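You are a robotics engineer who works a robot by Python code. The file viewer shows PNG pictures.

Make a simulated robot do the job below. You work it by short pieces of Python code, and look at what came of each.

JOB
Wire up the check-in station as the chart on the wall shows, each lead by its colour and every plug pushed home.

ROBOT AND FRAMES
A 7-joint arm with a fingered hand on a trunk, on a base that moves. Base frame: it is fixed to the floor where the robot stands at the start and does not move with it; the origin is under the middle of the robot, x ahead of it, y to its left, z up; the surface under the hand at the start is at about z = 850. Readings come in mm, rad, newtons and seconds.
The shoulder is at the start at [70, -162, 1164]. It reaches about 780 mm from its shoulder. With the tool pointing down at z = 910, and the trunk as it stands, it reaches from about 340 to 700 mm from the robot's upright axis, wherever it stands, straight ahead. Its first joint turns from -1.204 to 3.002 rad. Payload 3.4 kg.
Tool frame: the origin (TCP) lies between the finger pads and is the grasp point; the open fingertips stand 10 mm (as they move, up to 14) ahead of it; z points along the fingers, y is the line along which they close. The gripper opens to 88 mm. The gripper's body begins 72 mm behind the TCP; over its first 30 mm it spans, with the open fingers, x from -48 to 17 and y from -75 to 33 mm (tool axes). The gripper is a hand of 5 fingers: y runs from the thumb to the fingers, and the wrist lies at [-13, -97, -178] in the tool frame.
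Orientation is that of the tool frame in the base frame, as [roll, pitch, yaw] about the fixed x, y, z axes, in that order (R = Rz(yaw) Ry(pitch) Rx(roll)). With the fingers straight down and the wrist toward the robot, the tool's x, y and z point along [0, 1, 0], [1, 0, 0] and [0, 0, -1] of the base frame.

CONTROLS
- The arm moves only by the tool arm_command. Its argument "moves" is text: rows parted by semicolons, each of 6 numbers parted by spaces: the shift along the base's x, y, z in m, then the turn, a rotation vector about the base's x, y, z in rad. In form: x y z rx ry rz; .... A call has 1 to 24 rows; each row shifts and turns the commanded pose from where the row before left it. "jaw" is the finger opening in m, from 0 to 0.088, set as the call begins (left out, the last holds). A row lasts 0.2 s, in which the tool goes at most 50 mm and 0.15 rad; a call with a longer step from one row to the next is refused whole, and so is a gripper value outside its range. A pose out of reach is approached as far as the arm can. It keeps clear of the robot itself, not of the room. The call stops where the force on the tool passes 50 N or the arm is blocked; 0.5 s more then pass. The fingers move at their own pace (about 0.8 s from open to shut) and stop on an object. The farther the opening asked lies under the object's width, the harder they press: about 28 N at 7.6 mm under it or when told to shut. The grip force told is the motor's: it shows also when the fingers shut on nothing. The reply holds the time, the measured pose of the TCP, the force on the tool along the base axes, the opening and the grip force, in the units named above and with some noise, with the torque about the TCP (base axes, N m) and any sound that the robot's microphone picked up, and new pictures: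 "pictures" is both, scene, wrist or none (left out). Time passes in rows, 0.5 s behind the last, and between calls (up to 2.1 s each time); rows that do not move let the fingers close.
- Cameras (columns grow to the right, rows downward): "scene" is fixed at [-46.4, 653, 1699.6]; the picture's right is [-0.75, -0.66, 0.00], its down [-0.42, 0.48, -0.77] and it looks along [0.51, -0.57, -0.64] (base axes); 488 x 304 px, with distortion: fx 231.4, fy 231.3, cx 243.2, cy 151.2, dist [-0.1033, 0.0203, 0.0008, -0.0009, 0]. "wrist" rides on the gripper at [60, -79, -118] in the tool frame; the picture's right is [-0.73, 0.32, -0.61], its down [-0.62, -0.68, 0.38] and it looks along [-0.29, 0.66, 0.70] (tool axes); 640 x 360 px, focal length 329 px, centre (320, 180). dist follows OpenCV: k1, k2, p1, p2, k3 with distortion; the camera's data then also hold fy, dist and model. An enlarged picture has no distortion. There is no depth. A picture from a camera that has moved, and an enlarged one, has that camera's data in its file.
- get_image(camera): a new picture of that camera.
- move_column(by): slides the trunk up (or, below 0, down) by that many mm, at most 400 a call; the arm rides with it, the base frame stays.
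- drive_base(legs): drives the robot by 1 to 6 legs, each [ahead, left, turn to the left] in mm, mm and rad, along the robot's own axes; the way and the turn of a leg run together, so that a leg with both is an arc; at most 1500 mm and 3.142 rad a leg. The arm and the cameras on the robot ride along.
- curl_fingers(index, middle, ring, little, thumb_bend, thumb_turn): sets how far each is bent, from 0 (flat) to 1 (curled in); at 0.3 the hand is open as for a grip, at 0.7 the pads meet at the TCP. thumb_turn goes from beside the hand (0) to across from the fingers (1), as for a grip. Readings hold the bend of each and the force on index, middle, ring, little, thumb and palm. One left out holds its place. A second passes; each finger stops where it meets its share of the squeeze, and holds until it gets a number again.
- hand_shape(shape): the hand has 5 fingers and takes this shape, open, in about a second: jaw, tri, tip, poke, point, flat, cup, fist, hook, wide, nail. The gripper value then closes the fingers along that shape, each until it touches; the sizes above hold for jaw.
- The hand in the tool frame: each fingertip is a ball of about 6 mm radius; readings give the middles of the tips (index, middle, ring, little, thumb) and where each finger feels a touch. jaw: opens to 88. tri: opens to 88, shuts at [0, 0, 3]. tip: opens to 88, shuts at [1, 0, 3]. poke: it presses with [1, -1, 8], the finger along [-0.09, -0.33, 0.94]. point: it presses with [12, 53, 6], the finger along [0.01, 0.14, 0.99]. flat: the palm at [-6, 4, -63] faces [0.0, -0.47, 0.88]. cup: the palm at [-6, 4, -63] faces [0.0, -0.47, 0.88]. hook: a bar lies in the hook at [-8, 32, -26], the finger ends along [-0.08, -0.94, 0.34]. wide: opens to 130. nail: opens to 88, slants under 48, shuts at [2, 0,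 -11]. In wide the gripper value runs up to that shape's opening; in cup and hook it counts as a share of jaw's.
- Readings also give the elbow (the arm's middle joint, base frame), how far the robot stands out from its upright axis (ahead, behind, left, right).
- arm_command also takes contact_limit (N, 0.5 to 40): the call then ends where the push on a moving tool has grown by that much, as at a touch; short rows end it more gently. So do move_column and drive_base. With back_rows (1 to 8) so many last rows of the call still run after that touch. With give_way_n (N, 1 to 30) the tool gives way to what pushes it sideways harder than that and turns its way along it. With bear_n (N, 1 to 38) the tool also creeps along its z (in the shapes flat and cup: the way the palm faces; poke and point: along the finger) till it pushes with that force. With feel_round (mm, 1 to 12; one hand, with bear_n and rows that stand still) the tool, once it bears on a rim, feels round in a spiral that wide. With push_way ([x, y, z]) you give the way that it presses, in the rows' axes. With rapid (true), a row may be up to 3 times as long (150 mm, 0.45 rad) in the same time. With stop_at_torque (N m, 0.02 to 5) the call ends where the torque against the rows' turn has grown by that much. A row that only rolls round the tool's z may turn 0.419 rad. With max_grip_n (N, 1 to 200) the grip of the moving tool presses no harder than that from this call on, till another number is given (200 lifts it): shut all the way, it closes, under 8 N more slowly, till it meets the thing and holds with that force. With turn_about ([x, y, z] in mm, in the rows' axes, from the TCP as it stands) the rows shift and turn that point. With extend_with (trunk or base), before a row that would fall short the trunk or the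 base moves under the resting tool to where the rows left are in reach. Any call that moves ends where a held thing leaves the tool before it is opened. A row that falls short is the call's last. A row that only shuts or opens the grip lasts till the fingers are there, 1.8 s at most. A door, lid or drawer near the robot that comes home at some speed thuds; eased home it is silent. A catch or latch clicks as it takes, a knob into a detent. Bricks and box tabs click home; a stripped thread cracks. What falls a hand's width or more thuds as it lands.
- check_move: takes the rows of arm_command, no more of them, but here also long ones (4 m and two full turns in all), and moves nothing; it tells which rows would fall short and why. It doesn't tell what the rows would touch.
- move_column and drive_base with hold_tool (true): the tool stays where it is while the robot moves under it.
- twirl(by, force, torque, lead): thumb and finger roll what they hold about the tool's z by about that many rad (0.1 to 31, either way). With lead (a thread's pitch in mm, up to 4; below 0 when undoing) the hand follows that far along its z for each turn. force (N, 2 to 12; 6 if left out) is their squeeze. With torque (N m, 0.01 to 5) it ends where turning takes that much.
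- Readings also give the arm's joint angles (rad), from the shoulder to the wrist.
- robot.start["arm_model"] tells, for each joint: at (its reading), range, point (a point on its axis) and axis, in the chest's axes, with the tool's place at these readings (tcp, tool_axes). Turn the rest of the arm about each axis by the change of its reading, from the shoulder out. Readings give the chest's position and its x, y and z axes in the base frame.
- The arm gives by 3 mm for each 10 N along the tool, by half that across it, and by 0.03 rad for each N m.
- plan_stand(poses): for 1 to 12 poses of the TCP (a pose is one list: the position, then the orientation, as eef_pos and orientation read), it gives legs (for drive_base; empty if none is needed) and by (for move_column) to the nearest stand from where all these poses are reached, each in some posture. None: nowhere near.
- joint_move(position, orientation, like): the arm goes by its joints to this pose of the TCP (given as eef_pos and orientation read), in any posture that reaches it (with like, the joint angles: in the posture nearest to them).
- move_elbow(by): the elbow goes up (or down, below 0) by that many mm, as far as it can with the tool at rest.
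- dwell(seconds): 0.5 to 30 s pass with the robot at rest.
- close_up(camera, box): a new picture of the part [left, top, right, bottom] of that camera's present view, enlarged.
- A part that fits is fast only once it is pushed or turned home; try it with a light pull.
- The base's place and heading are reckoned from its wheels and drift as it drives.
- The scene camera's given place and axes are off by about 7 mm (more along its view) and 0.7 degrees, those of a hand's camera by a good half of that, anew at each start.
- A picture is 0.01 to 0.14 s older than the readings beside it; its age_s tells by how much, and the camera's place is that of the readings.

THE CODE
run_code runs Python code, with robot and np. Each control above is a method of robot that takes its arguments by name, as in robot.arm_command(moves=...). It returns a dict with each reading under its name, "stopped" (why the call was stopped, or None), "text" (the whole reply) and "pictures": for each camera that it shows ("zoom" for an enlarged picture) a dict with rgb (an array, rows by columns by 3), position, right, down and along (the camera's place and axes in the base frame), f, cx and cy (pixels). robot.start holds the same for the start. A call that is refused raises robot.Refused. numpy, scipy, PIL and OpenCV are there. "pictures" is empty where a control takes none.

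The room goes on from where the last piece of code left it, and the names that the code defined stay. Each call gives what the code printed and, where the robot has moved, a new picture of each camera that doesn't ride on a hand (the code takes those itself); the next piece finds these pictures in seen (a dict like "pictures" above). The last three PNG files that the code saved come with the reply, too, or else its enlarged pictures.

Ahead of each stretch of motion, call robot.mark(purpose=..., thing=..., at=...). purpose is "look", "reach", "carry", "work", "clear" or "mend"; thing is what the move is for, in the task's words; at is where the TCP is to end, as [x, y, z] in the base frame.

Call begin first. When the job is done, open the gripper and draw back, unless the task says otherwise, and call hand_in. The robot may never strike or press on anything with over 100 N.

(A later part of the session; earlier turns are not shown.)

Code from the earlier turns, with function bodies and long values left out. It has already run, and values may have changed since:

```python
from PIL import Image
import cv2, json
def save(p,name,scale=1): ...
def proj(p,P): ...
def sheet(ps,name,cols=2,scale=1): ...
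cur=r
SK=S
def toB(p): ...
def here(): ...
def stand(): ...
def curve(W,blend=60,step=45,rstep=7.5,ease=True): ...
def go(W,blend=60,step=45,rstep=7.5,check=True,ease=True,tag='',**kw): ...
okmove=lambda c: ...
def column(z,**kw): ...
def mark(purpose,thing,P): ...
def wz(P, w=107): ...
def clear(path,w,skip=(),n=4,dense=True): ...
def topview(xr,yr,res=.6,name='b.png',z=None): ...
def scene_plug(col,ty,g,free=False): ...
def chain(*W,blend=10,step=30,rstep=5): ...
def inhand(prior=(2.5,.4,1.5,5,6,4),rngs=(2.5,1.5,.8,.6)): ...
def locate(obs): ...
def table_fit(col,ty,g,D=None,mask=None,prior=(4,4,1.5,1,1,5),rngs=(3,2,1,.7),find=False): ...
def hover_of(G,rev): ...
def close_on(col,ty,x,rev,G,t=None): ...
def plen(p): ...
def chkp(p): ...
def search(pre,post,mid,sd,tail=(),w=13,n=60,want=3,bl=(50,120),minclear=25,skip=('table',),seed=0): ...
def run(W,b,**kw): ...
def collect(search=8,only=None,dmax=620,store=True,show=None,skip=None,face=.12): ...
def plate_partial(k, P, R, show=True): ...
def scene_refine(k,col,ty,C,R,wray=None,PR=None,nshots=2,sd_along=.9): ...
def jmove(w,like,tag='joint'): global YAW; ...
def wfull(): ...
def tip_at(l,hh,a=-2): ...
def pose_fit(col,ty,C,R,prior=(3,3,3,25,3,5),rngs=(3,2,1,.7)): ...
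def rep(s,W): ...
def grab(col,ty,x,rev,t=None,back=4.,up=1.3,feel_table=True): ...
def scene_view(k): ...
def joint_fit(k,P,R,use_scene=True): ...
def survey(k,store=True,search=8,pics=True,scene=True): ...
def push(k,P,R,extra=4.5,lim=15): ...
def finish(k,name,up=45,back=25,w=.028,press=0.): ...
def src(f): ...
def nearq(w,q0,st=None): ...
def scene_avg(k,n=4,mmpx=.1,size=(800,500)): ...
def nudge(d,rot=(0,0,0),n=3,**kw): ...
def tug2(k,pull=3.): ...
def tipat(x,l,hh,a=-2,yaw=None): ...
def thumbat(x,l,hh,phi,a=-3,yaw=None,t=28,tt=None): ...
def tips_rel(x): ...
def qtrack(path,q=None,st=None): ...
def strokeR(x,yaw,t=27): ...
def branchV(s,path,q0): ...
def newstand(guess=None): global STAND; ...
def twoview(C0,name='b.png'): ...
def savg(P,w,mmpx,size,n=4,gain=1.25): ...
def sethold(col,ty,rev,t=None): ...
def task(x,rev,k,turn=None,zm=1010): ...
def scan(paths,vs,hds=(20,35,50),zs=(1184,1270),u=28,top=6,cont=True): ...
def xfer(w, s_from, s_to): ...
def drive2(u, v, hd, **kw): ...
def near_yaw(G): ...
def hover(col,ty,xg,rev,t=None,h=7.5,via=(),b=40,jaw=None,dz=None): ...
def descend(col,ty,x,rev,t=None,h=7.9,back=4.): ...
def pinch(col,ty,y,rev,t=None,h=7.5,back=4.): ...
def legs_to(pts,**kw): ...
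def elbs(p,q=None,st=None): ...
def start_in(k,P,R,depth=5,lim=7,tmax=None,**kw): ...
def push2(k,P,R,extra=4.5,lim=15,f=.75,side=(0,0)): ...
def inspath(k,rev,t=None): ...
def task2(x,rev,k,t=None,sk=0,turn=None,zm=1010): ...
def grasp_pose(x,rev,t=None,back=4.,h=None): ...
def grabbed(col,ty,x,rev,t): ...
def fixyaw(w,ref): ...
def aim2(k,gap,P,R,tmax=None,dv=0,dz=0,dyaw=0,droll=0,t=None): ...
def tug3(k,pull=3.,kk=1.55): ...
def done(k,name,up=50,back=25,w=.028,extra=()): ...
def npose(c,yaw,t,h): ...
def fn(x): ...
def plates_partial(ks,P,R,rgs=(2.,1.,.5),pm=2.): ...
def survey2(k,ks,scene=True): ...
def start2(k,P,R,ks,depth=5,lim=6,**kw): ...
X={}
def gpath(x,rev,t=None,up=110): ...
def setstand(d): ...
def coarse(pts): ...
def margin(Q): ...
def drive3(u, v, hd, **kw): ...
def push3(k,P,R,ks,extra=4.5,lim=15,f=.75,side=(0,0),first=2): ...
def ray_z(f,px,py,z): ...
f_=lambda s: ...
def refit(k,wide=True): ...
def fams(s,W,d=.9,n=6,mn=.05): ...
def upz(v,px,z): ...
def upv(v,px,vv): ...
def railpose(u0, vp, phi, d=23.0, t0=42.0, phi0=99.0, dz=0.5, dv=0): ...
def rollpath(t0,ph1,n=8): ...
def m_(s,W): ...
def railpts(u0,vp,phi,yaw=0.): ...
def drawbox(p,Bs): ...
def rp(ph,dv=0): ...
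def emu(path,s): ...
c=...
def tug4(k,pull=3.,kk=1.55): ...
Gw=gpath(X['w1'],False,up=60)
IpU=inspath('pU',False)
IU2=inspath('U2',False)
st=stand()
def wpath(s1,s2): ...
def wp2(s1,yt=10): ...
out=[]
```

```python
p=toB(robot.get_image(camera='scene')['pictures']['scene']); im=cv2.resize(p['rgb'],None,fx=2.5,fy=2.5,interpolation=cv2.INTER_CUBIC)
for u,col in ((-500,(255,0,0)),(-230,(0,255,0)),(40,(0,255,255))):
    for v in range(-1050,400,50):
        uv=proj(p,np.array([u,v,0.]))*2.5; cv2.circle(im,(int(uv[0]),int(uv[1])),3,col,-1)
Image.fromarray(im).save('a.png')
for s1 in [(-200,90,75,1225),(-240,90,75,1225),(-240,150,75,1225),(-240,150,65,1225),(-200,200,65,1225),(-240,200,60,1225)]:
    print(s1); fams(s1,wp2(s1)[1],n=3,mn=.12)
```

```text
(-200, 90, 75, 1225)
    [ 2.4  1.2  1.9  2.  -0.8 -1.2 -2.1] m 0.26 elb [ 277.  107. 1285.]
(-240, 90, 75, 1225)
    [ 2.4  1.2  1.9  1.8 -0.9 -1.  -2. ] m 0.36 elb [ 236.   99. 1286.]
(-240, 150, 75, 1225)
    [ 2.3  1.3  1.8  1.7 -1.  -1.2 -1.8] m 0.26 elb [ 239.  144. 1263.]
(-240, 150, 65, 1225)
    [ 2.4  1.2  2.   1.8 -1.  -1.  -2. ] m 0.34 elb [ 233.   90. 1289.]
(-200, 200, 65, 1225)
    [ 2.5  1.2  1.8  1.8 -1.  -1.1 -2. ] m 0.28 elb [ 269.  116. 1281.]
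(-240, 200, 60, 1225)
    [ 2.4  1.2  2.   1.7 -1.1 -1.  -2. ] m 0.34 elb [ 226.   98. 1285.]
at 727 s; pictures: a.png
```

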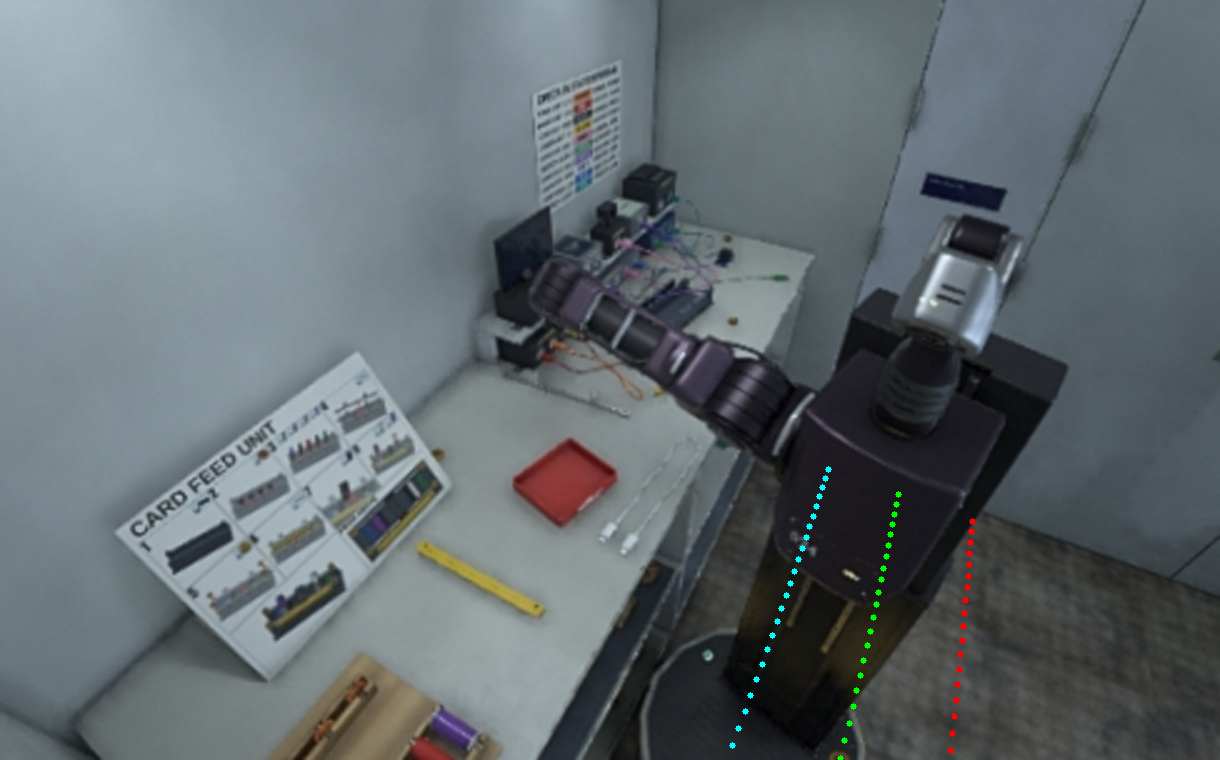

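```python
done('sP','orange plug',up=45,back=38,w=.028); cv2.imwrite('a.png',cv2.imread('b.png'))
mark('reach','white plug',Gw[1]); legs_to([(-240,90)]); print(here())
h=here(); G=near_yaw(grasp_pose(X['w1'],False,30,h=7.4)); Hv=hover_of(G,False); via=[np.r_[385,-40,965,62,30,0]]
p=curve([h]+via+[Hv],50,45,7.8); print(chkp(np.vstack([p,G]))[:200],clear(p,30,n=2)); print(qtrack(np.vstack([p,G]))[-1].round(2))
```

```text
release t=730 [ 690.4 -249.1 1020.8   -2.    34.    -0.4] F [-0.8  0.1  0.1] w 28.3 gf 0.0 q [ 2.46  1.25  1.3   1.42 -1.08 -0.33 -0.23]  
plates []
hand by picture - by reading [-1.44 -0.08 -0.89] [ 0.03 -0.04 -0.08] rms 0.0
sP body front - plate [-2.48  0.49 -0.05] rpy [ 3.36 -0.63 -1.52] err 0.027 n 181
drive t=732 [ 428.7 -252.2 1022.    -2.5   34.1   -0.4] F [-0.3 -0.3 -0.3] w 28.3 gf 0.1 q [ 2.46  1.25  1.3   1.42 -1.08 -0.33 -0.22]  
stand [-240.7   85.7   74.7 1223.5]
[ 428.69 -252.15 1022.     -2.54   34.15   -0.36]
every row is in reach [(23.9, 'curl', 'tray'), (25.3, 'itip', 'tray')]
[ 2.2   1.23  2.24  1.75 -0.76 -0.97 -2.05]
at 732 s; pictures: scene, b.png, a.png
```

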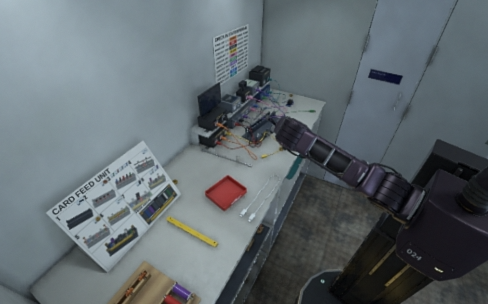

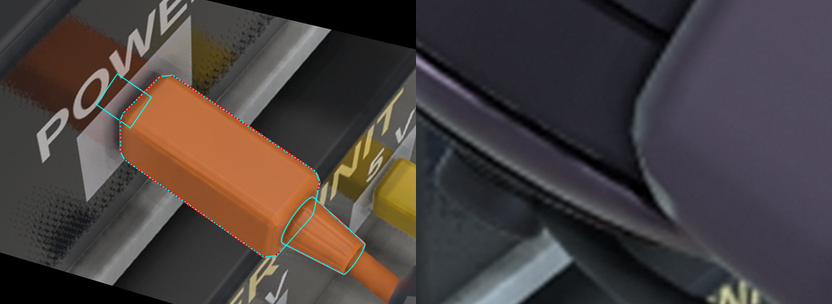

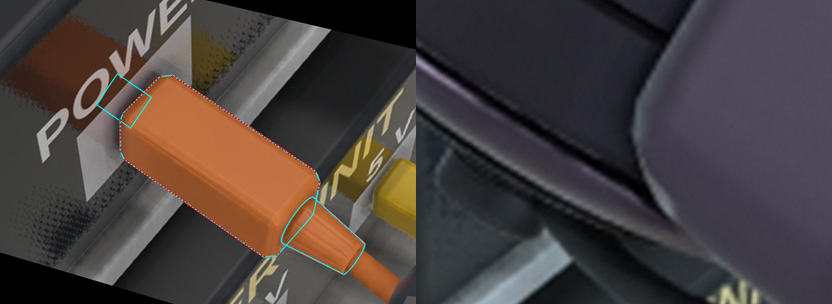

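```python
obs=collect(search=12); P,R=locate(obs)
sheet([savg(SK[k]-[15,0,0],22,.09,(520,380),4) for k in ('sP','12V','sV')]+[cv2.resize(wz(SK[k]-[15,0,0],107)['rgb'],(520,292)) for k in ('sP','12V')]+[cv2.resize(wfull()['rgb'],(520,292))],'b.png',3)
```

```text
plates ['U2', 'nP']
hand by picture - by reading [ 1.41  0.65 -0.77] [-0.   -0.14  0.28] rms 0.7
at 732 s; pictures: b.png
```

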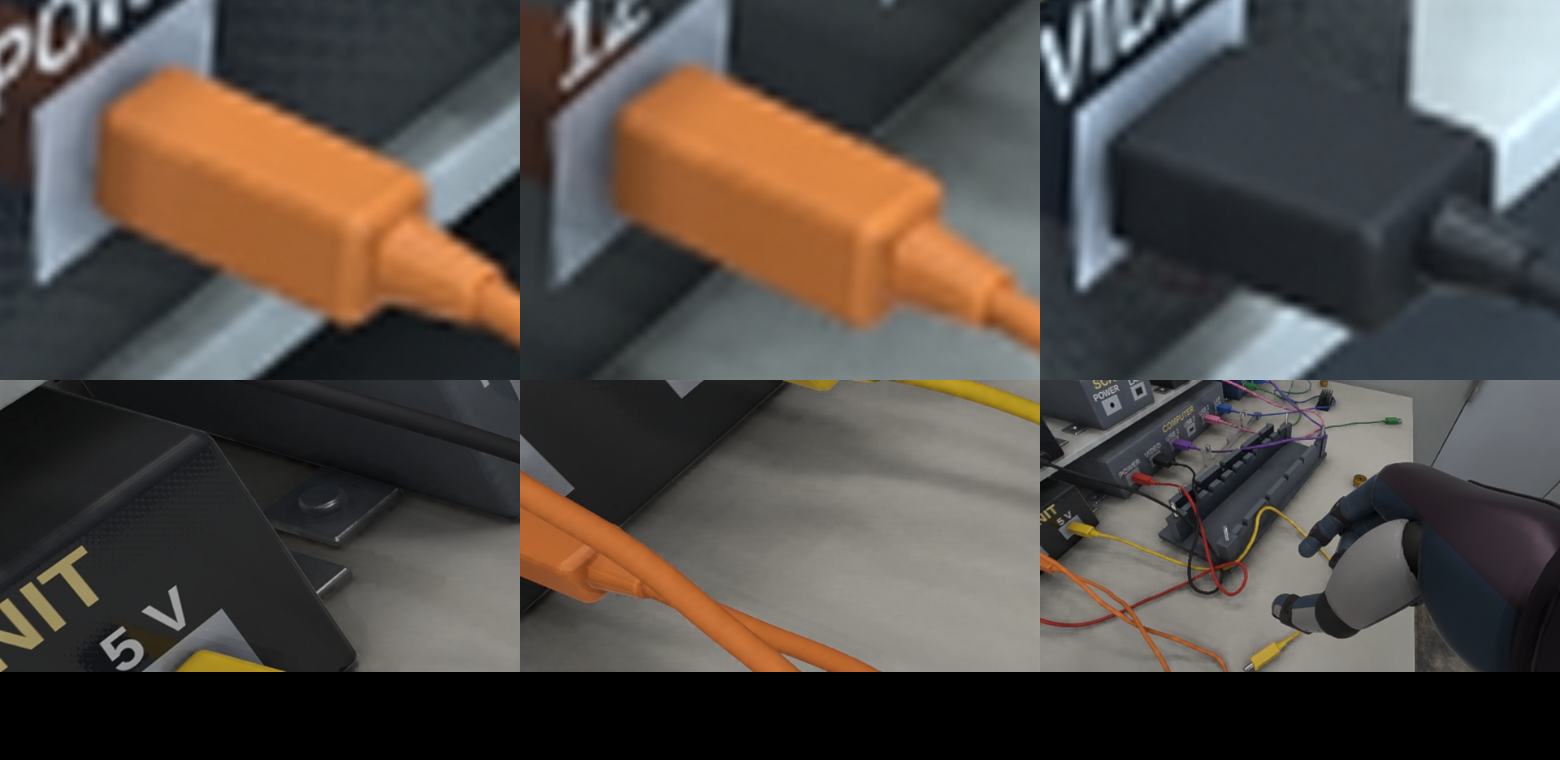

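```python
G=near_yaw(grasp_pose(X['w1'],False,32,h=7.4)); Hv=hover_of(G,False)
mark('reach','white plug',G); run(via+[Hv],50,jaw=.031,tag='hover')
x,im=table_fit('white','U',X['w1'],prior=(4,4,.5,1,1,5)); sheet([im,wfull()],'b.png',2)
```

```text
hover t=736 [376.7  94.7 898.   85.2  32.    0.2] F [ 0.5 -0.3  0.4] w 30.0 gf 0.0 q [ 2.2   1.16  2.06  1.82 -0.84 -1.12 -1.88]  
plug [375.4  123.45  84.8 ] z 0.6 tilt [0.57 0.23] err 0.022 n 142
at 736 s; pictures: scene, b.png
```

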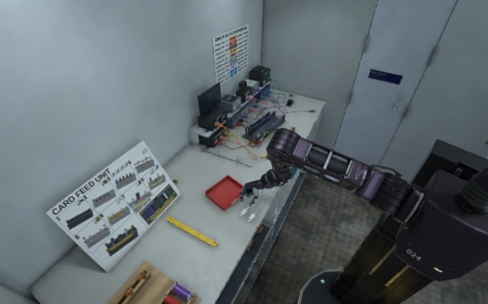

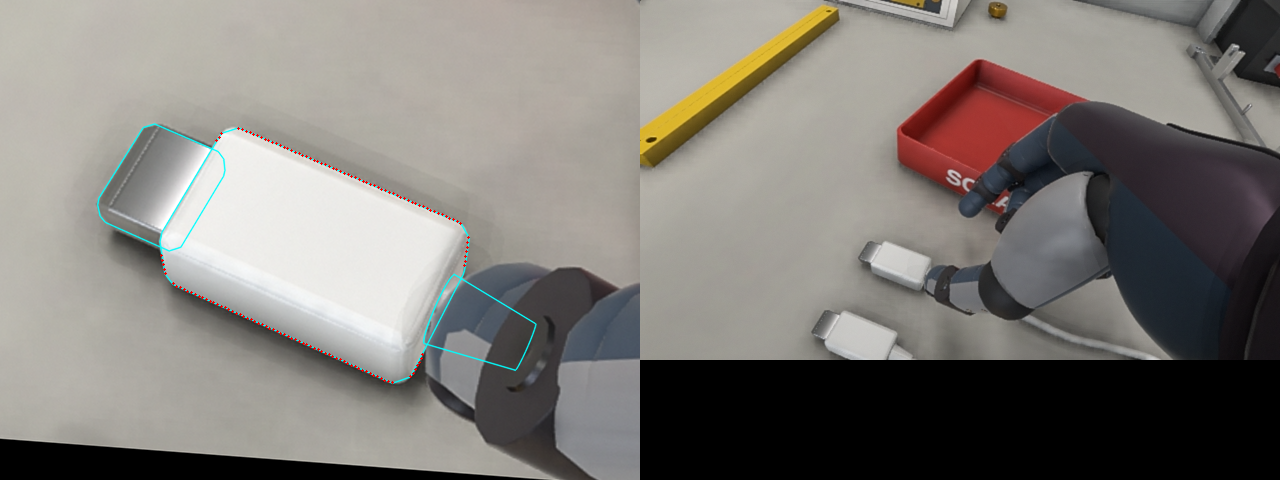

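```python
x=x[:3]; y,G=descend('white','U',x,False,t=32,h=7.9,back=5); cv2.imwrite('a.png',cv2.imread('b.png'))
assert np.abs(np.array(y[:2])-x[:2]).max()<2.5
pinch('white','U',y,False,t=32,h=6.6,back=5)
```

```text
down t=737 [373.8 113.8 860.2  84.6  32.    0. ] F [0.8 0.1 1.2] w 30.1 gf 0.0 q [ 2.18  1.25  2.24  1.76 -0.76 -1.02 -2.03]  
plug [373.65 121.74  84.45] z 0.1 tilt [0.07 0.59] err 0.012 n 122
index [ -4.5 -22.    6.4] thumb [-6.8 20.6  6.8]
grip t=739 [372.9 117.  860.9  84.6  31.9   0.1] F [-1.   0.  -0.1] w 11.6 gf 18.6 q [ 2.18  1.24  2.24  1.77 -0.76 -1.02 -2.03]  mean force: [0.43, 0.23, 0.25] | touch: [[0.9, 6.9, 3.2], -, -, -, [-0.4, -9.9, 2.0]]
in hand: ball [-4.61 -0.27  1.06] rpy [0.23 1.8  0.44] scale -0.1 sd [0.1  0.34 0.58 2.48 1.53 0.98] err 0.016 n 99
in hand: ball [-4.67 -0.03  1.45] rpy [0.04 1.62 0.56] scale 0.2 sd [0.11 0.34 0.57 2.51 1.47 0.95] err 0.015 n 99
[1.1, 9.5, 2.4] [0.3, -13.9, 2.8]
at 739 s; pictures: scene, a.png, b.png
```

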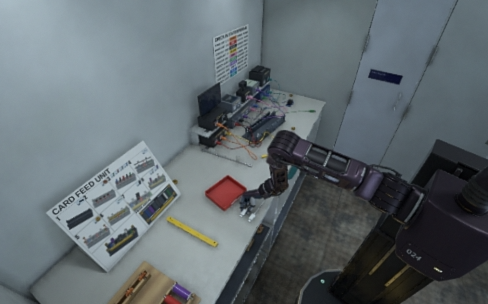

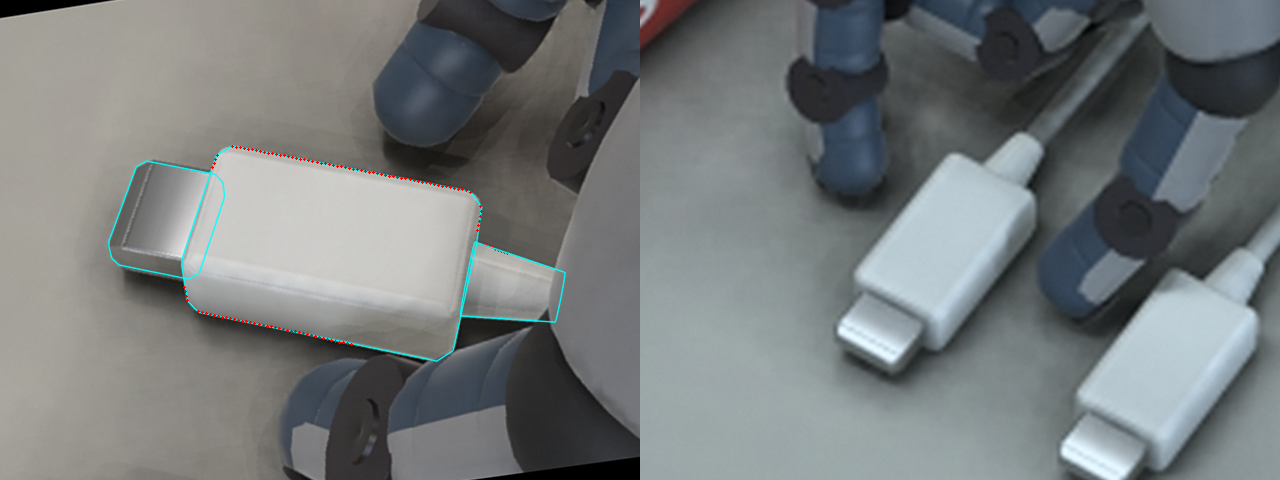

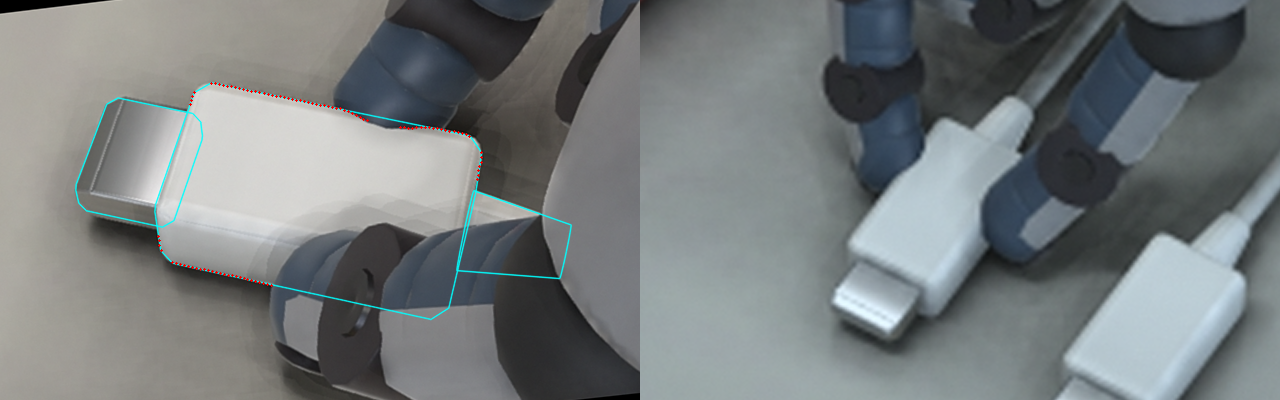

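```python
h=here(); W=[h+[2,-4,35,0,0,0],np.r_[400,55,925,45,32,0],np.r_[415,-40,930,2,32,0]]
p=curve([h]+W,35,40,7.5); print(len(p),chkp(np.vstack([p,np.r_[415,-150,930,0,32,0]]))[:200],clear(p[2:],12,n=2))
mark('carry','white plug to the printer USB socket',IpU[2]); go(W,blend=35,step=40,rstep=7.5,tag='lift')
legs_to([(-240,-260)]); print(here())
topview((270,560),(-700,220),res=.7,name='b.png')
```

```text
15 every row is in reach [(27.6, 'curl', 'tray'), (27.9, 'itip', 'tray')]
lift t=742 [416.5 -39.8 928.8   1.9  32.1  -0.4] F [-0.3  0.3 -0.3] w 9.5 gf 18.2 q [ 2.    0.92  2.14  1.77  0.51 -0.28 -1.66]  touch: [[1.1, 7.2, 3.3], -, -, -, [1.2, -8.5, 2.1]]
drive t=745 [ 415.3 -397.4  928.4    0.9   32.    -0.4] F [0.3 0.6 0.5] w 9.5 gf 18.0 q [ 2.    0.92  2.14  1.77  0.51 -0.29 -1.66]  touch: [[0.3, 8.3, 3.2], -, -, -, [1.1, -9.1, 2.3]]
stand [-239.2 -255.4   73.5 1225.5]
[ 415.3  -397.42  928.4     0.94   31.97   -0.42]
at 745 s; pictures: scene, b.png
```

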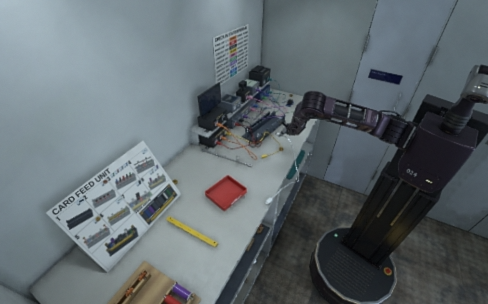

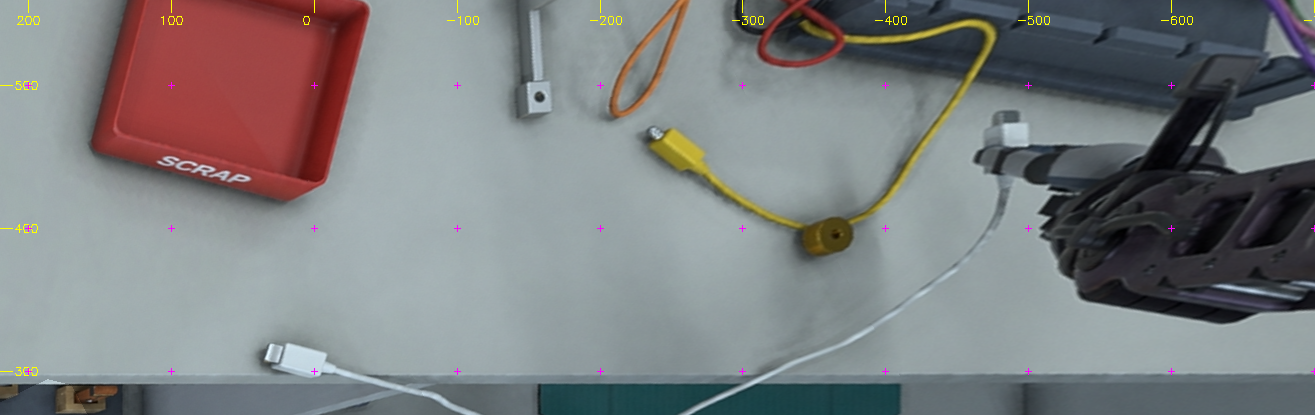

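```python
x,ims,e,n=scene_plug('white','U',[309,8,80]); print(x,e,n); X['w2']=np.array(x[:3])
sheet([savg(np.r_[300,-170,840],130,.65,(900,620),2),savg(np.r_[305,-10,855],40,.2,(620,620),2)],'b.png',2)
im=inhand(); print(cur['gripper_force'])
```

```text
[307.03  13.41  75.73] 0.10745944528179696 46
in hand: ball [-4.9   0.08  1.36] rpy [ 0.49 -1.12  0.68] scale -0.1 sd [0.11 0.34 0.58 3.2  2.28 1.51] err 0.062 n 101
18.0
at 745 s; pictures: b.png
```

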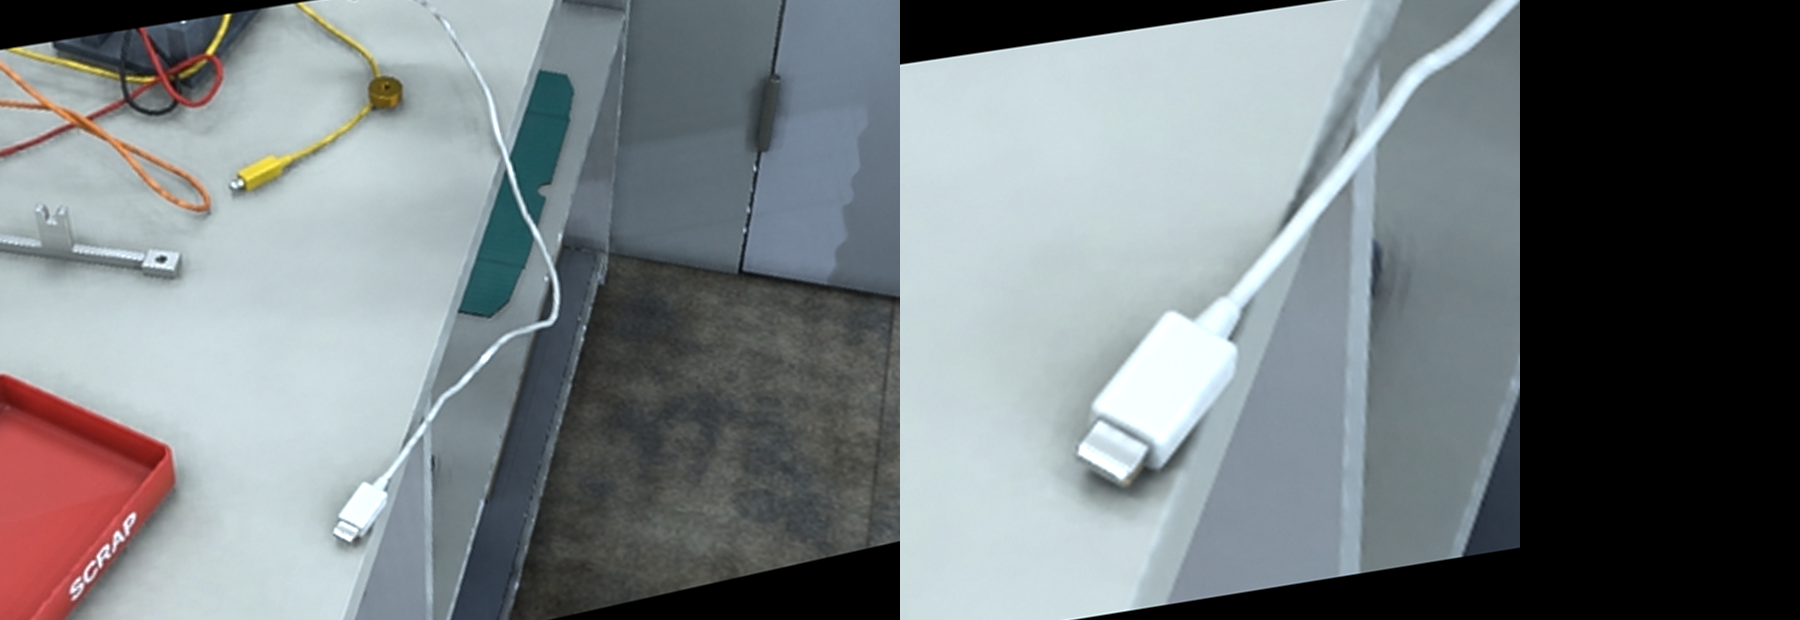

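```python
h=here(); W=[np.r_[445,-320,1060,-15,32,0],np.r_[500,-215,1185,-35,30,0]]
p=curve([h]+W,40,28,5); c=chkp(p); print(len(p),c[:200],qtrack(p)[-1].round(2),clear(p,12,n=1)); assert okmove(c)
mark('mend','white cord over the bench edge',W[-1]); go(W,blend=40,step=28,rstep=5,tag='raise')
sheet([savg(np.r_[370,-120,880],150,.75,(900,620),2),savg(np.r_[315,-10,855],40,.2,(620,620),2)],'b.png',2)
```

```text
15 would fall short: row 12, 13, 14 (row 12: joint 6 at its end (1 is at the shoulder); short by 7.0 mm and 0.017 rad; the last pose is in reach with the trunk moved by 150.0 mm; with extend_with the rob [ 2.04  0.6   1.71  0.68  0.24  1.41 -0.81] [(62.5, 'ttip', 'nut1')]
Traceback (most recent call last):
  File "code467", line 2, in <module>
    p=curve([h]+W,40,28,5); c=chkp(p); print(len(p),c[:200],qtrack(p)[-1].round(2),clear(p,12,n=1)); assert okmove(c)
                                                                                                            ~~~~~~^^^
AssertionError
at 745 s; pictures: scene
```

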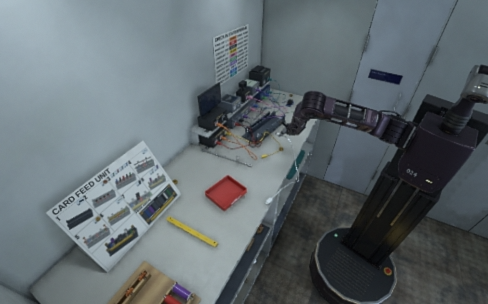

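```python
for yw,t,uu in ((-25,34,495),(-20,36,495),(-15,36,500)):
    W=[np.r_[445,-320,1060,yw*.4,33,0],np.r_[uu,-215,1180,yw,t,0]]
    p=curve([h]+W,40,28,5); c=chkp(p); print(yw,len(p),c[:60],qtrack(p)[-1].round(2))
    if okmove(c): break
assert okmove(c)
mark('mend','white cord over the bench edge',W[-1]); go(W,blend=40,step=28,rstep=5,tag='raise')
sheet([savg(np.r_[370,-120,880],150,.75,(900,620),2),savg(np.r_[315,-10,855],40,.2,(620,620),2)],'b.png',2)
```

```text
-25 15 every row is in reach [ 1.85  0.53  1.52  0.95  0.54  1.31 -1.06]
raise t=749 [ 494.4 -212.8 1181.4  -25.2   33.8   -0. ] F [-0.1  0.2 -0.6] w 9.3 gf 17.8 q [ 1.86  0.52  1.52  0.96  0.52  1.32 -1.06]  touch: [[1.4, 7.6, 3.0], -, -, -, [2.4, -10.1, 2.2]]
at 749 s; pictures: scene, b.png
```

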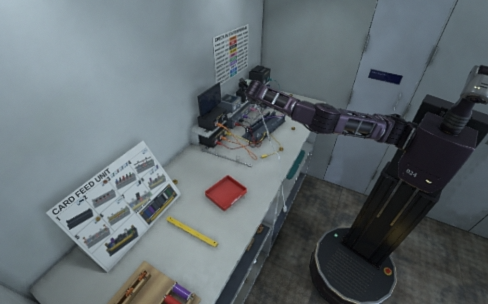

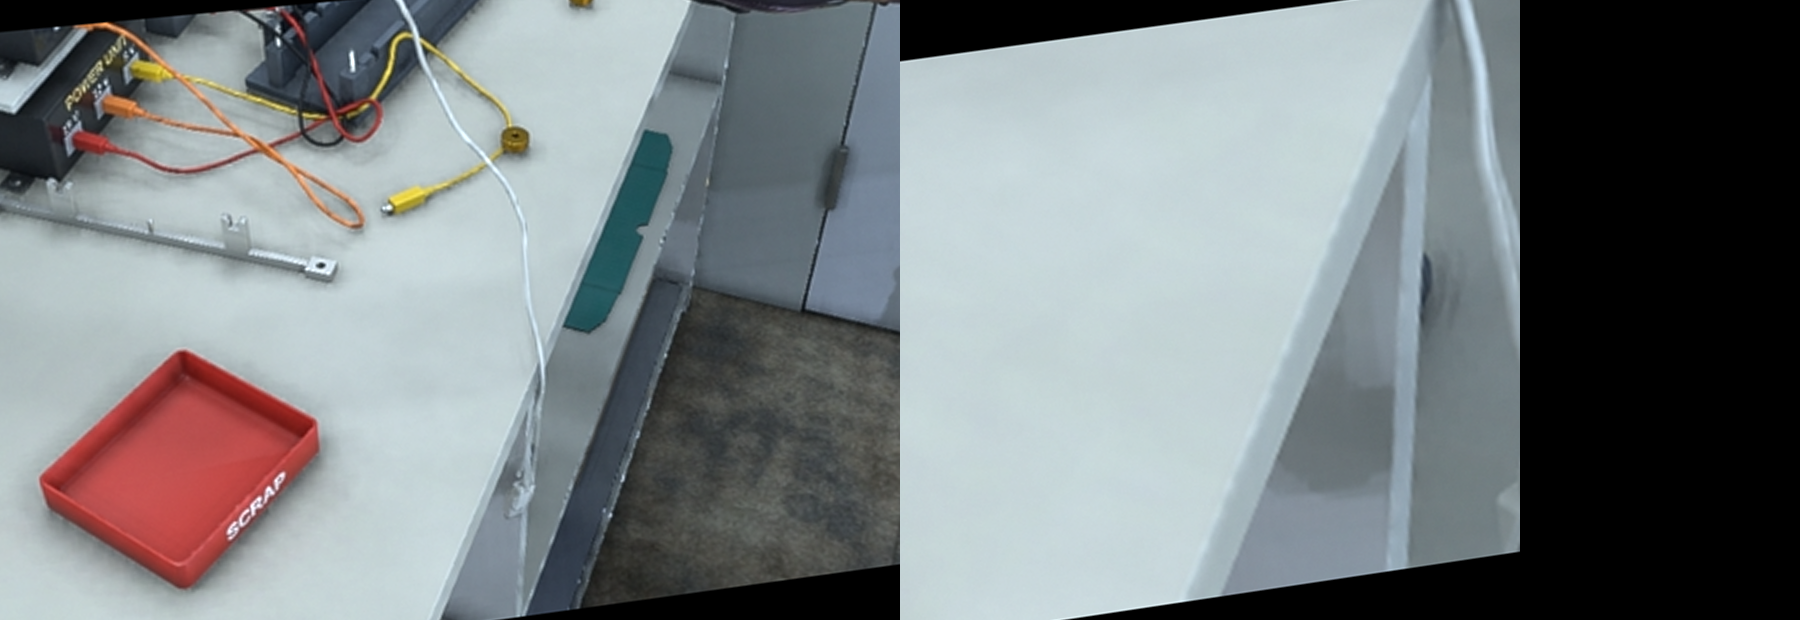

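```python
h=here(); st=stand(); print(np.round(st,1))
for W in ([np.r_[380,-225,1215,-20,52,0],np.r_[295,-240,1265,-15,72,0]],[np.r_[380,-240,1215,-15,55,0],np.r_[285,-280,1265,-10,80,0]],[np.r_[380,-225,1215,-10,55,0],np.r_[285,-230,1265,0,80,0]]):
    p=curve([h]+W,40,28,5); Q,E=elbs(p); print(len(p),chkp(p)[:120],Q[-1].round(2),E[-1].round())
IpU=inspath('pU',False,32)
for u in (-140,-100,-50):
    print(u,' | '.join('%d: '%v+' '.join(m_((u,v,74,z),IpU) for z in (1225,1300,1380,1450)) for v in (-760,-700,-640)))
for xb in ([410,-700,147],[400,-720,165]):
    Gb=gpath(xb,False); print(xb,clear(Gb,30,n=2))
    for u in (-140,-60,18):
        print(u,' | '.join('%d/%d: '%(v,hd)+m_((u,v,hd,1225),Gb)+' '+m_((u,v,hd,1225),IU2) for v in (-700,-600,-500,-400) for hd in (50,74)))
```

```text
[-239.2 -255.5   73.6 1223.7]
12 every row is in reach [ 1.83 -0.31  1.42  2.38  0.72  0.26 -1.22] [ -48.   65. 1305.]
13 would fall short: row 11, 12 (row 11: joint 4 at its end (1 is at the shoulder); short by 12.0 mm and 0.052 rad; the las [ 2.97  0.16  2.25  2.51  1.33 -1.27 -2.06] [  21. -187. 1518.]
14 would fall short: row 11, 12, 13 (row 11: joint 4 at its end (1 is at the shoulder); short by 8.0 mm and 0.035 rad; the  [ 2.97  0.13  2.39  2.51  1.31 -1.27 -2.08] [  12. -181. 1519.]
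-140 -760:   -    -    -    -  | -700:   -    -    -    -  | -640:   -    -    -    - 
-100 -760:   -    -    -    -  | -700:   -    -    -    -  | -640:   -    -    -    - 
-50 -760: 0.71 0.66   -    -  | -700: 0.64 0.63   -    -  | -640: 0.65   -    -    - 
[410, -700, 147] [(15.6, 'curl', 'table'), (40.3, 'curl', 'frame')]
-140 -700/50: 0.64   -  | -700/74: 0.33   -  | -600/50: 0.38   -  | -600/74: 0.12   -  | -500/50: -0.04   -  | -500/74:   -    -  | -400/50:   -    -  | -400/74:   -    - 
-60 -700/50: 0.55   -  | -700/74: 0.42   -  | -600/50: 0.52   -  | -600/74: 0.16 0.62 | -500/50: 0.29 0.62 | -500/74: -0.01 0.65 | -400/50: -0.28 0.68 | -400/74:   -  0.59
18 -700/50: 0.24 0.26 | -700/74: 0.35 0.59 | -600/50: 0.40 0.33 | -600/74: 0.06 0.68 | -500/50: 0.40 0.46 | -500/74: -0.00 0.65 | -400/50: 0.06 0.61 | -400/74:   -  0.66
[400, -720, 165] [(15.6, 'curl', 'table'), (44.0, 'palm', 'table')]
-140 -700/50: 0.29   -  | -700/74: 0.14   -  | -600/50: 0.06   -  | -600/74: -0.36   -  | -500/50:   -    -  | -500/74:   -    -  | -400/50:   -    -  | -400/74:   -    - 
-60 -700/50: 0.62   -  | -700/74: 0.39   -  | -600/50: 0.38   -  | -600/74: 0.15 0.62 | -500/50: 0.06 0.62 | -500/74: -0.31 0.65 | -400/50:   -  0.68 | -400/74:   -  0.59
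18 -700/50: 0.36 0.26 | -700/74: 0.40 0.59 | -600/50: 0.44 0.33 | -600/74: 0.10 0.68 | -500/50: 0.28 0.46 | -500/74: 0.01 0.65 | -400/50: -0.11 0.61 | -400/74:   -  0.66
at 752 s; pictures: scene
```

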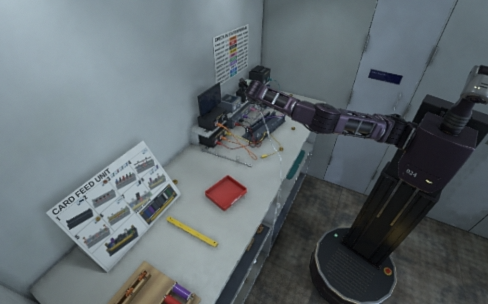

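```python
W=[np.r_[390,-225,1220,-20,48,0],np.r_[312,-240,1272,-15,62,0]]
p=curve([h]+W,40,24,4.5); c=chkp(p); print(c[:100],qtrack(p)[-1].round(2)); assert okmove(c)
mark('mend','dangling white plug',W[-1]); go(W,blend=40,step=24,rstep=4.5,tag='out')
column(1448); print(here(),stand())
sheet([savg(np.r_[280,-230,900],110,.55,(700,620),1),wfull()],'b.png',2)
```

```text
every row is in reach [ 1.93 -0.24  1.39  2.24  0.63  0.43 -1.33]
out t=757 [ 310.9 -241.3 1270.6  -15.    62.2   -0.4] F [-0.2 -0.2 -1.1] w 9.3 gf 17.4 q [ 1.8  -0.23  1.29  2.25  0.86  0.51 -1.52]  touch: [[0.5, 7.4, 2.6], -, -, -, [1.0, -9.7, 2.7]]
column t=760 [ 312.  -242.8 1491.7  -15.    62.2   -0.4] F [-0.   0.4 -0.3] w 9.3 gf 18.4 q [ 1.8  -0.22  1.29  2.25  0.85  0.51 -1.52]  touch: [[1.2, 7.2, 2.8], -, -, -, [0.4, -10.4, 2.7]]
[ 312.02 -242.75 1491.7   -15.     62.17   -0.42] (np.float64(-239.196542654295), np.float64(-255.48278302980958), np.float64(73.623415049447), 1446.5)
at 761 s; pictures: scene, b.png
```

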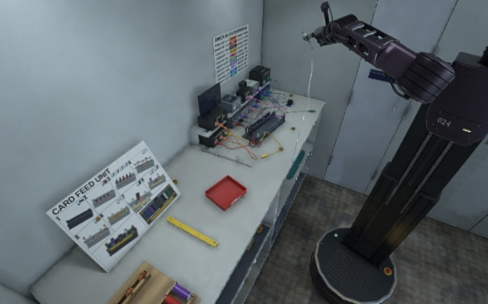

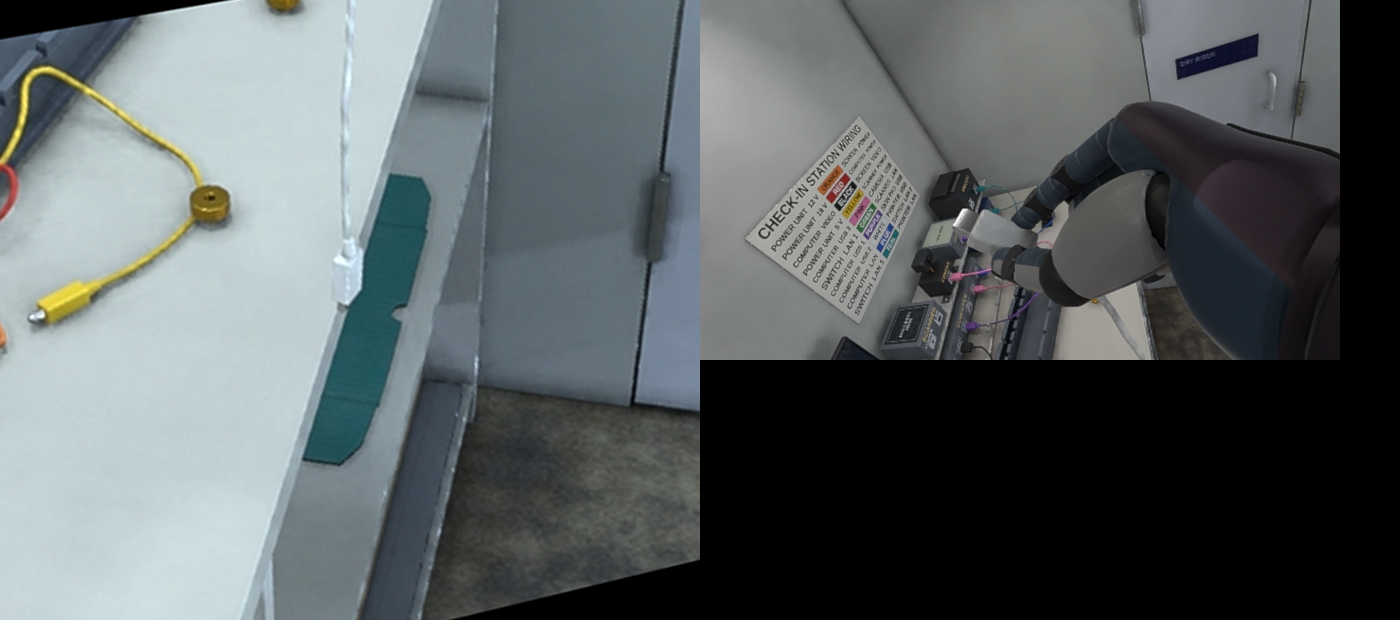

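```python
st=stand(); s1=(-180,-660,st[2],st[3]); s2=(18,-680,st[2],1225)
h1=xfer(here(),st,s1); L=[np.r_[415,-715,1385,-22,50,0],np.r_[458,-775,1258,-22,36,0]]
pl=curve([h1]+L,40,30,5); print(h1,emu(pl[1:],s1)[:150]); 
tail=np.vstack([IpU[0]+[-20,20,20,0,0,0],*IpU,IpU[-1]+[8,0,0,0,0,0]])
full=np.vstack([pl[1:]]+[xfer(w,s2,s1) for w in tail]); print(emu(full,s1)[:200]); Q=qtrack(chain(here(),*[xfer(w,s1,st) for w in full])); print(Q[::len(Q)//5].round(1),Q[-1].round(2))
mark('carry','white lead to the right front corner',h1); legs_to([s1[:2]]); print(here())
sheet([savg(np.r_[345,-640,895],70,.5,(700,560),1),wfull()],'b.png',2)
```

```text
[ 371.21 -647.27 1491.7   -15.     62.17   -0.42] every row is in reach
every row is in reach
[[ 1.8 -0.2  1.3  2.3  0.9  0.5 -1.5]
 [ 1.8  0.   1.5  2.2  0.9  0.4 -1.6]
 [ 1.8  0.3  1.6  2.   1.   0.4 -1.6]
 [ 1.8  0.5  1.8  1.8  1.   0.4 -1.6]
 [ 2.2  0.8  1.8  1.8  0.9 -0.  -2.1]
 [ 2.6  1.   1.6  1.6  0.7 -0.1 -2.2]] [ 2.1   1.13  1.89  1.32  0.92  0.07 -2.19]
drive t=766 [ 370.9 -649.4 1492.9  -14.6   62.3   -0.5] F [ 1.   0.4 -1.1] w 8.7 gf 17.9 q [ 1.8  -0.22  1.29  2.25  0.85  0.51 -1.53]  touch: [[0.7, 7.4, 3.3], -, -, -, [-0.9, -9.4, 2.3]]
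stand [-184.4 -668.2   73.5 1446.9]
[ 370.9  -649.38 1492.9   -14.59   62.28   -0.47]
at 766 s; pictures: scene, b.png
```

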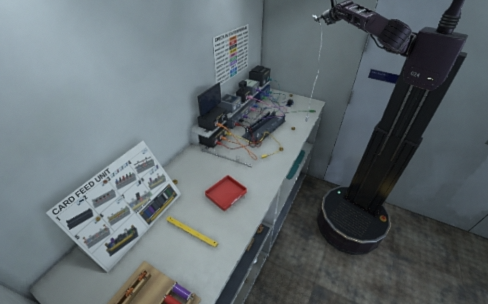

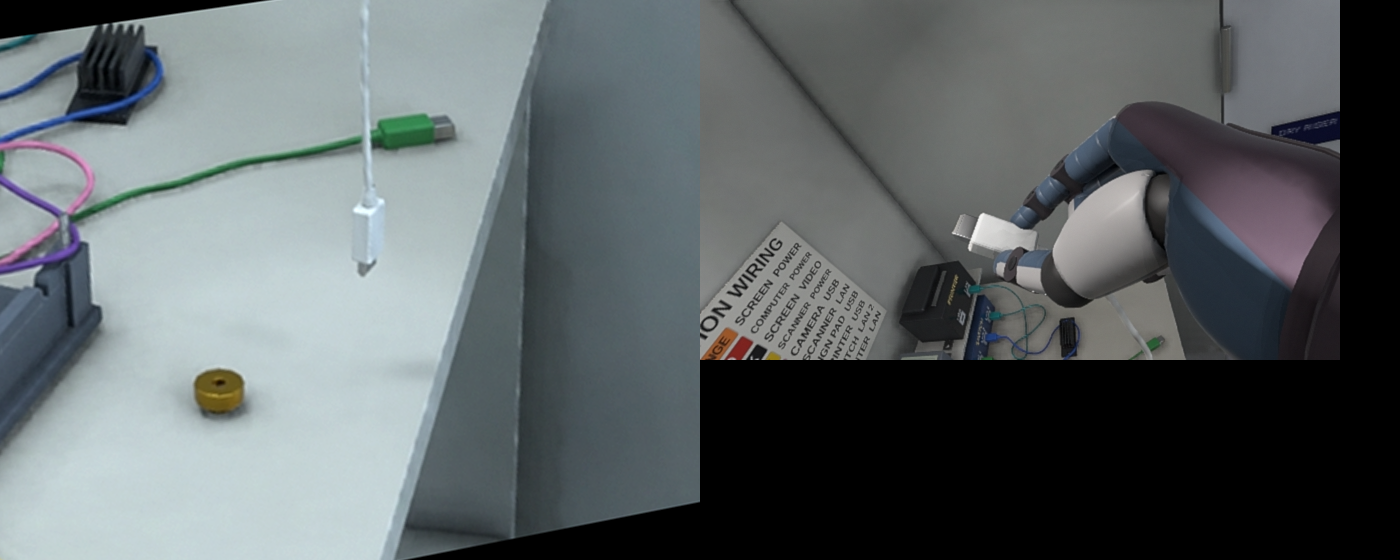

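```python
L=[np.r_[432,-685,1400,-22,52,0],np.r_[462,-765,1262,-24,36,0]]
p=curve([here()]+L,40,24,4.5); c=chkp(p); print(len(p),c[:100]); assert okmove(c)
mark('carry','white lead laid on the bench',L[-1]); go(L,blend=40,step=24,rstep=4.5,tag='lay')
sheet([savg(np.r_[380,-680,880],70,.5,(700,560),1),savg(np.r_[360,-650,858],25,.14,(700,560),3)],'b.png',2)
```

```text
15 every row is in reach
lay t=771 [ 461.4 -765.5 1264.2  -24.    36.2   -0.1] F [ 0.  -0.9 -0.4] w 8.7 gf 18.2 q [ 1.58  0.46  1.73  1.79  1.1   0.63 -1.61]  touch: [[1.6, 6.6, 3.0], -, -, -, [1.6, -10.5, 1.1]]
at 772 s; pictures: scene, b.png
```

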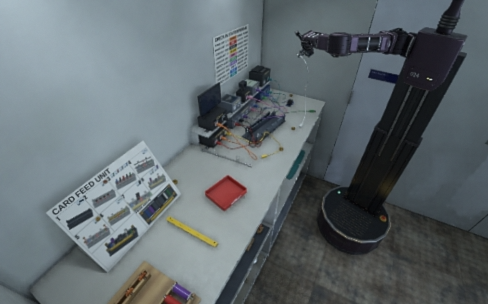

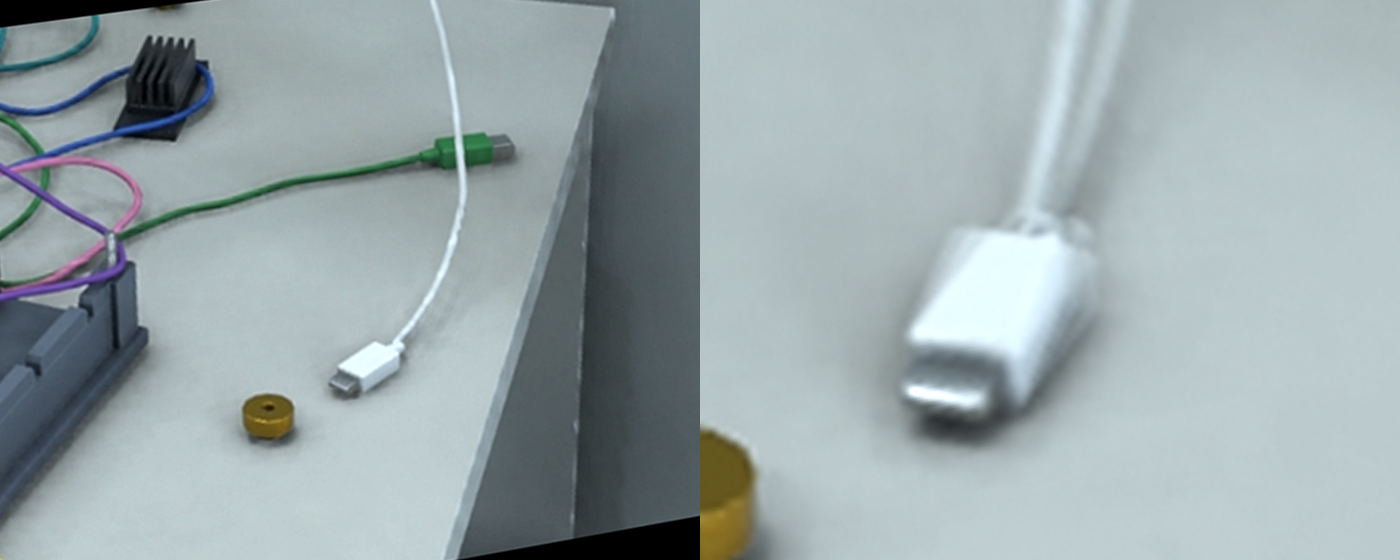

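```python
mark('carry','white plug to the printer USB socket',IpU[2]); legs_to([(12,-680)]); print(here())
a=savg(np.r_[400,-680,870],60,.4,(700,560),1)
obs=collect(search=14); print([o[1] for o in obs])
sheet([a,wfull()],'b.png',2)
```

```text
drive t=774 [ 660.6 -777.9 1262.1  -24.2   36.2   -0.1] F [ 0.5  0.2 -0.3] w 8.7 gf 17.7 q [ 1.58  0.46  1.73  1.79  1.1   0.63 -1.61]  touch: [[2.0, 7.4, 2.8], -, -, -, [0.7, -10.4, 1.4]]
stand [  16.2 -680.    74.  1444.2]
[ 660.61 -777.88 1262.1   -24.18   36.21   -0.07]
plates []
[]
at 774 s; pictures: scene, b.png
```

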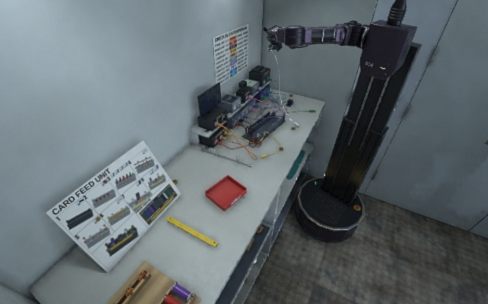

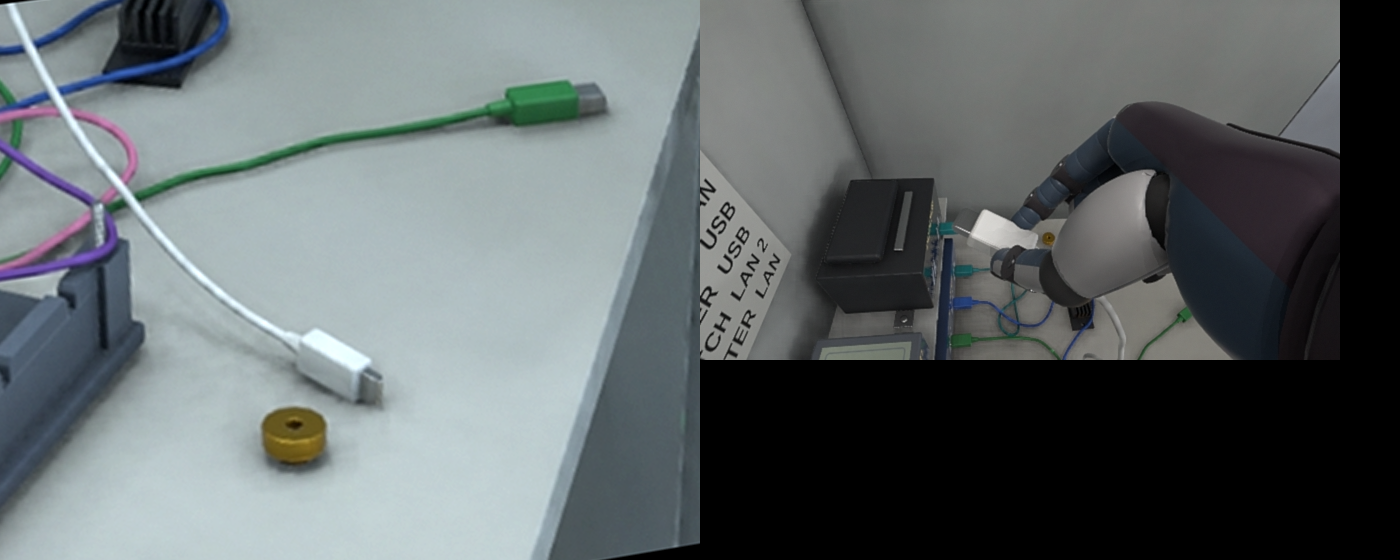

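```python
W=[np.r_[655,-893,1255,-14,34,0]]; p=curve([here()]+W,40,24,4.5); Q,E=elbs(p); print(chkp(p)[:100],E[-1].round(),clear([W[0]-[0,0,220,0,0,0]],10,n=2))
go(W,blend=40,step=24,rstep=4.5,tag='over'); a=savg(np.r_[420,-680,870],60,.4,(700,560),1)
column(1228); print(here())
sheet([a,savg(np.r_[420,-680,870],60,.4,(700,560),2)],'b.png',2); save(wfull(),'a.png')
```

```text
every row is in reach [ 470. -598. 1562.] [(88.4, 'ttip', 'printer'), (90.3, 'thumb', 'printer')]
over t=777 [ 655.5 -895.  1255.   -14.    33.8    0.1] F [ 0.6 -0.   0.1] w 9.5 gf 18.2 q [ 2.36  0.86  1.67  1.81  1.29 -0.04 -2.45]  touch: [[2.0, 7.3, 3.7], -, -, -, [3.4, -10.0, 2.6]]
column t=781 [ 657.1 -894.7 1039.9  -14.    33.8    0.1] F [ 0.1 -0.8  0.5] w 9.2 gf 18.4 q [ 2.35  0.86  1.67  1.81  1.3  -0.04 -2.46]  touch: [[0.5, 8.0, 4.3], -, -, -, [1.3, -8.3, 3.1]]
[ 657.11 -894.68 1039.9   -13.99   33.8     0.08]
at 781 s; pictures: scene, b.png, a.png
```

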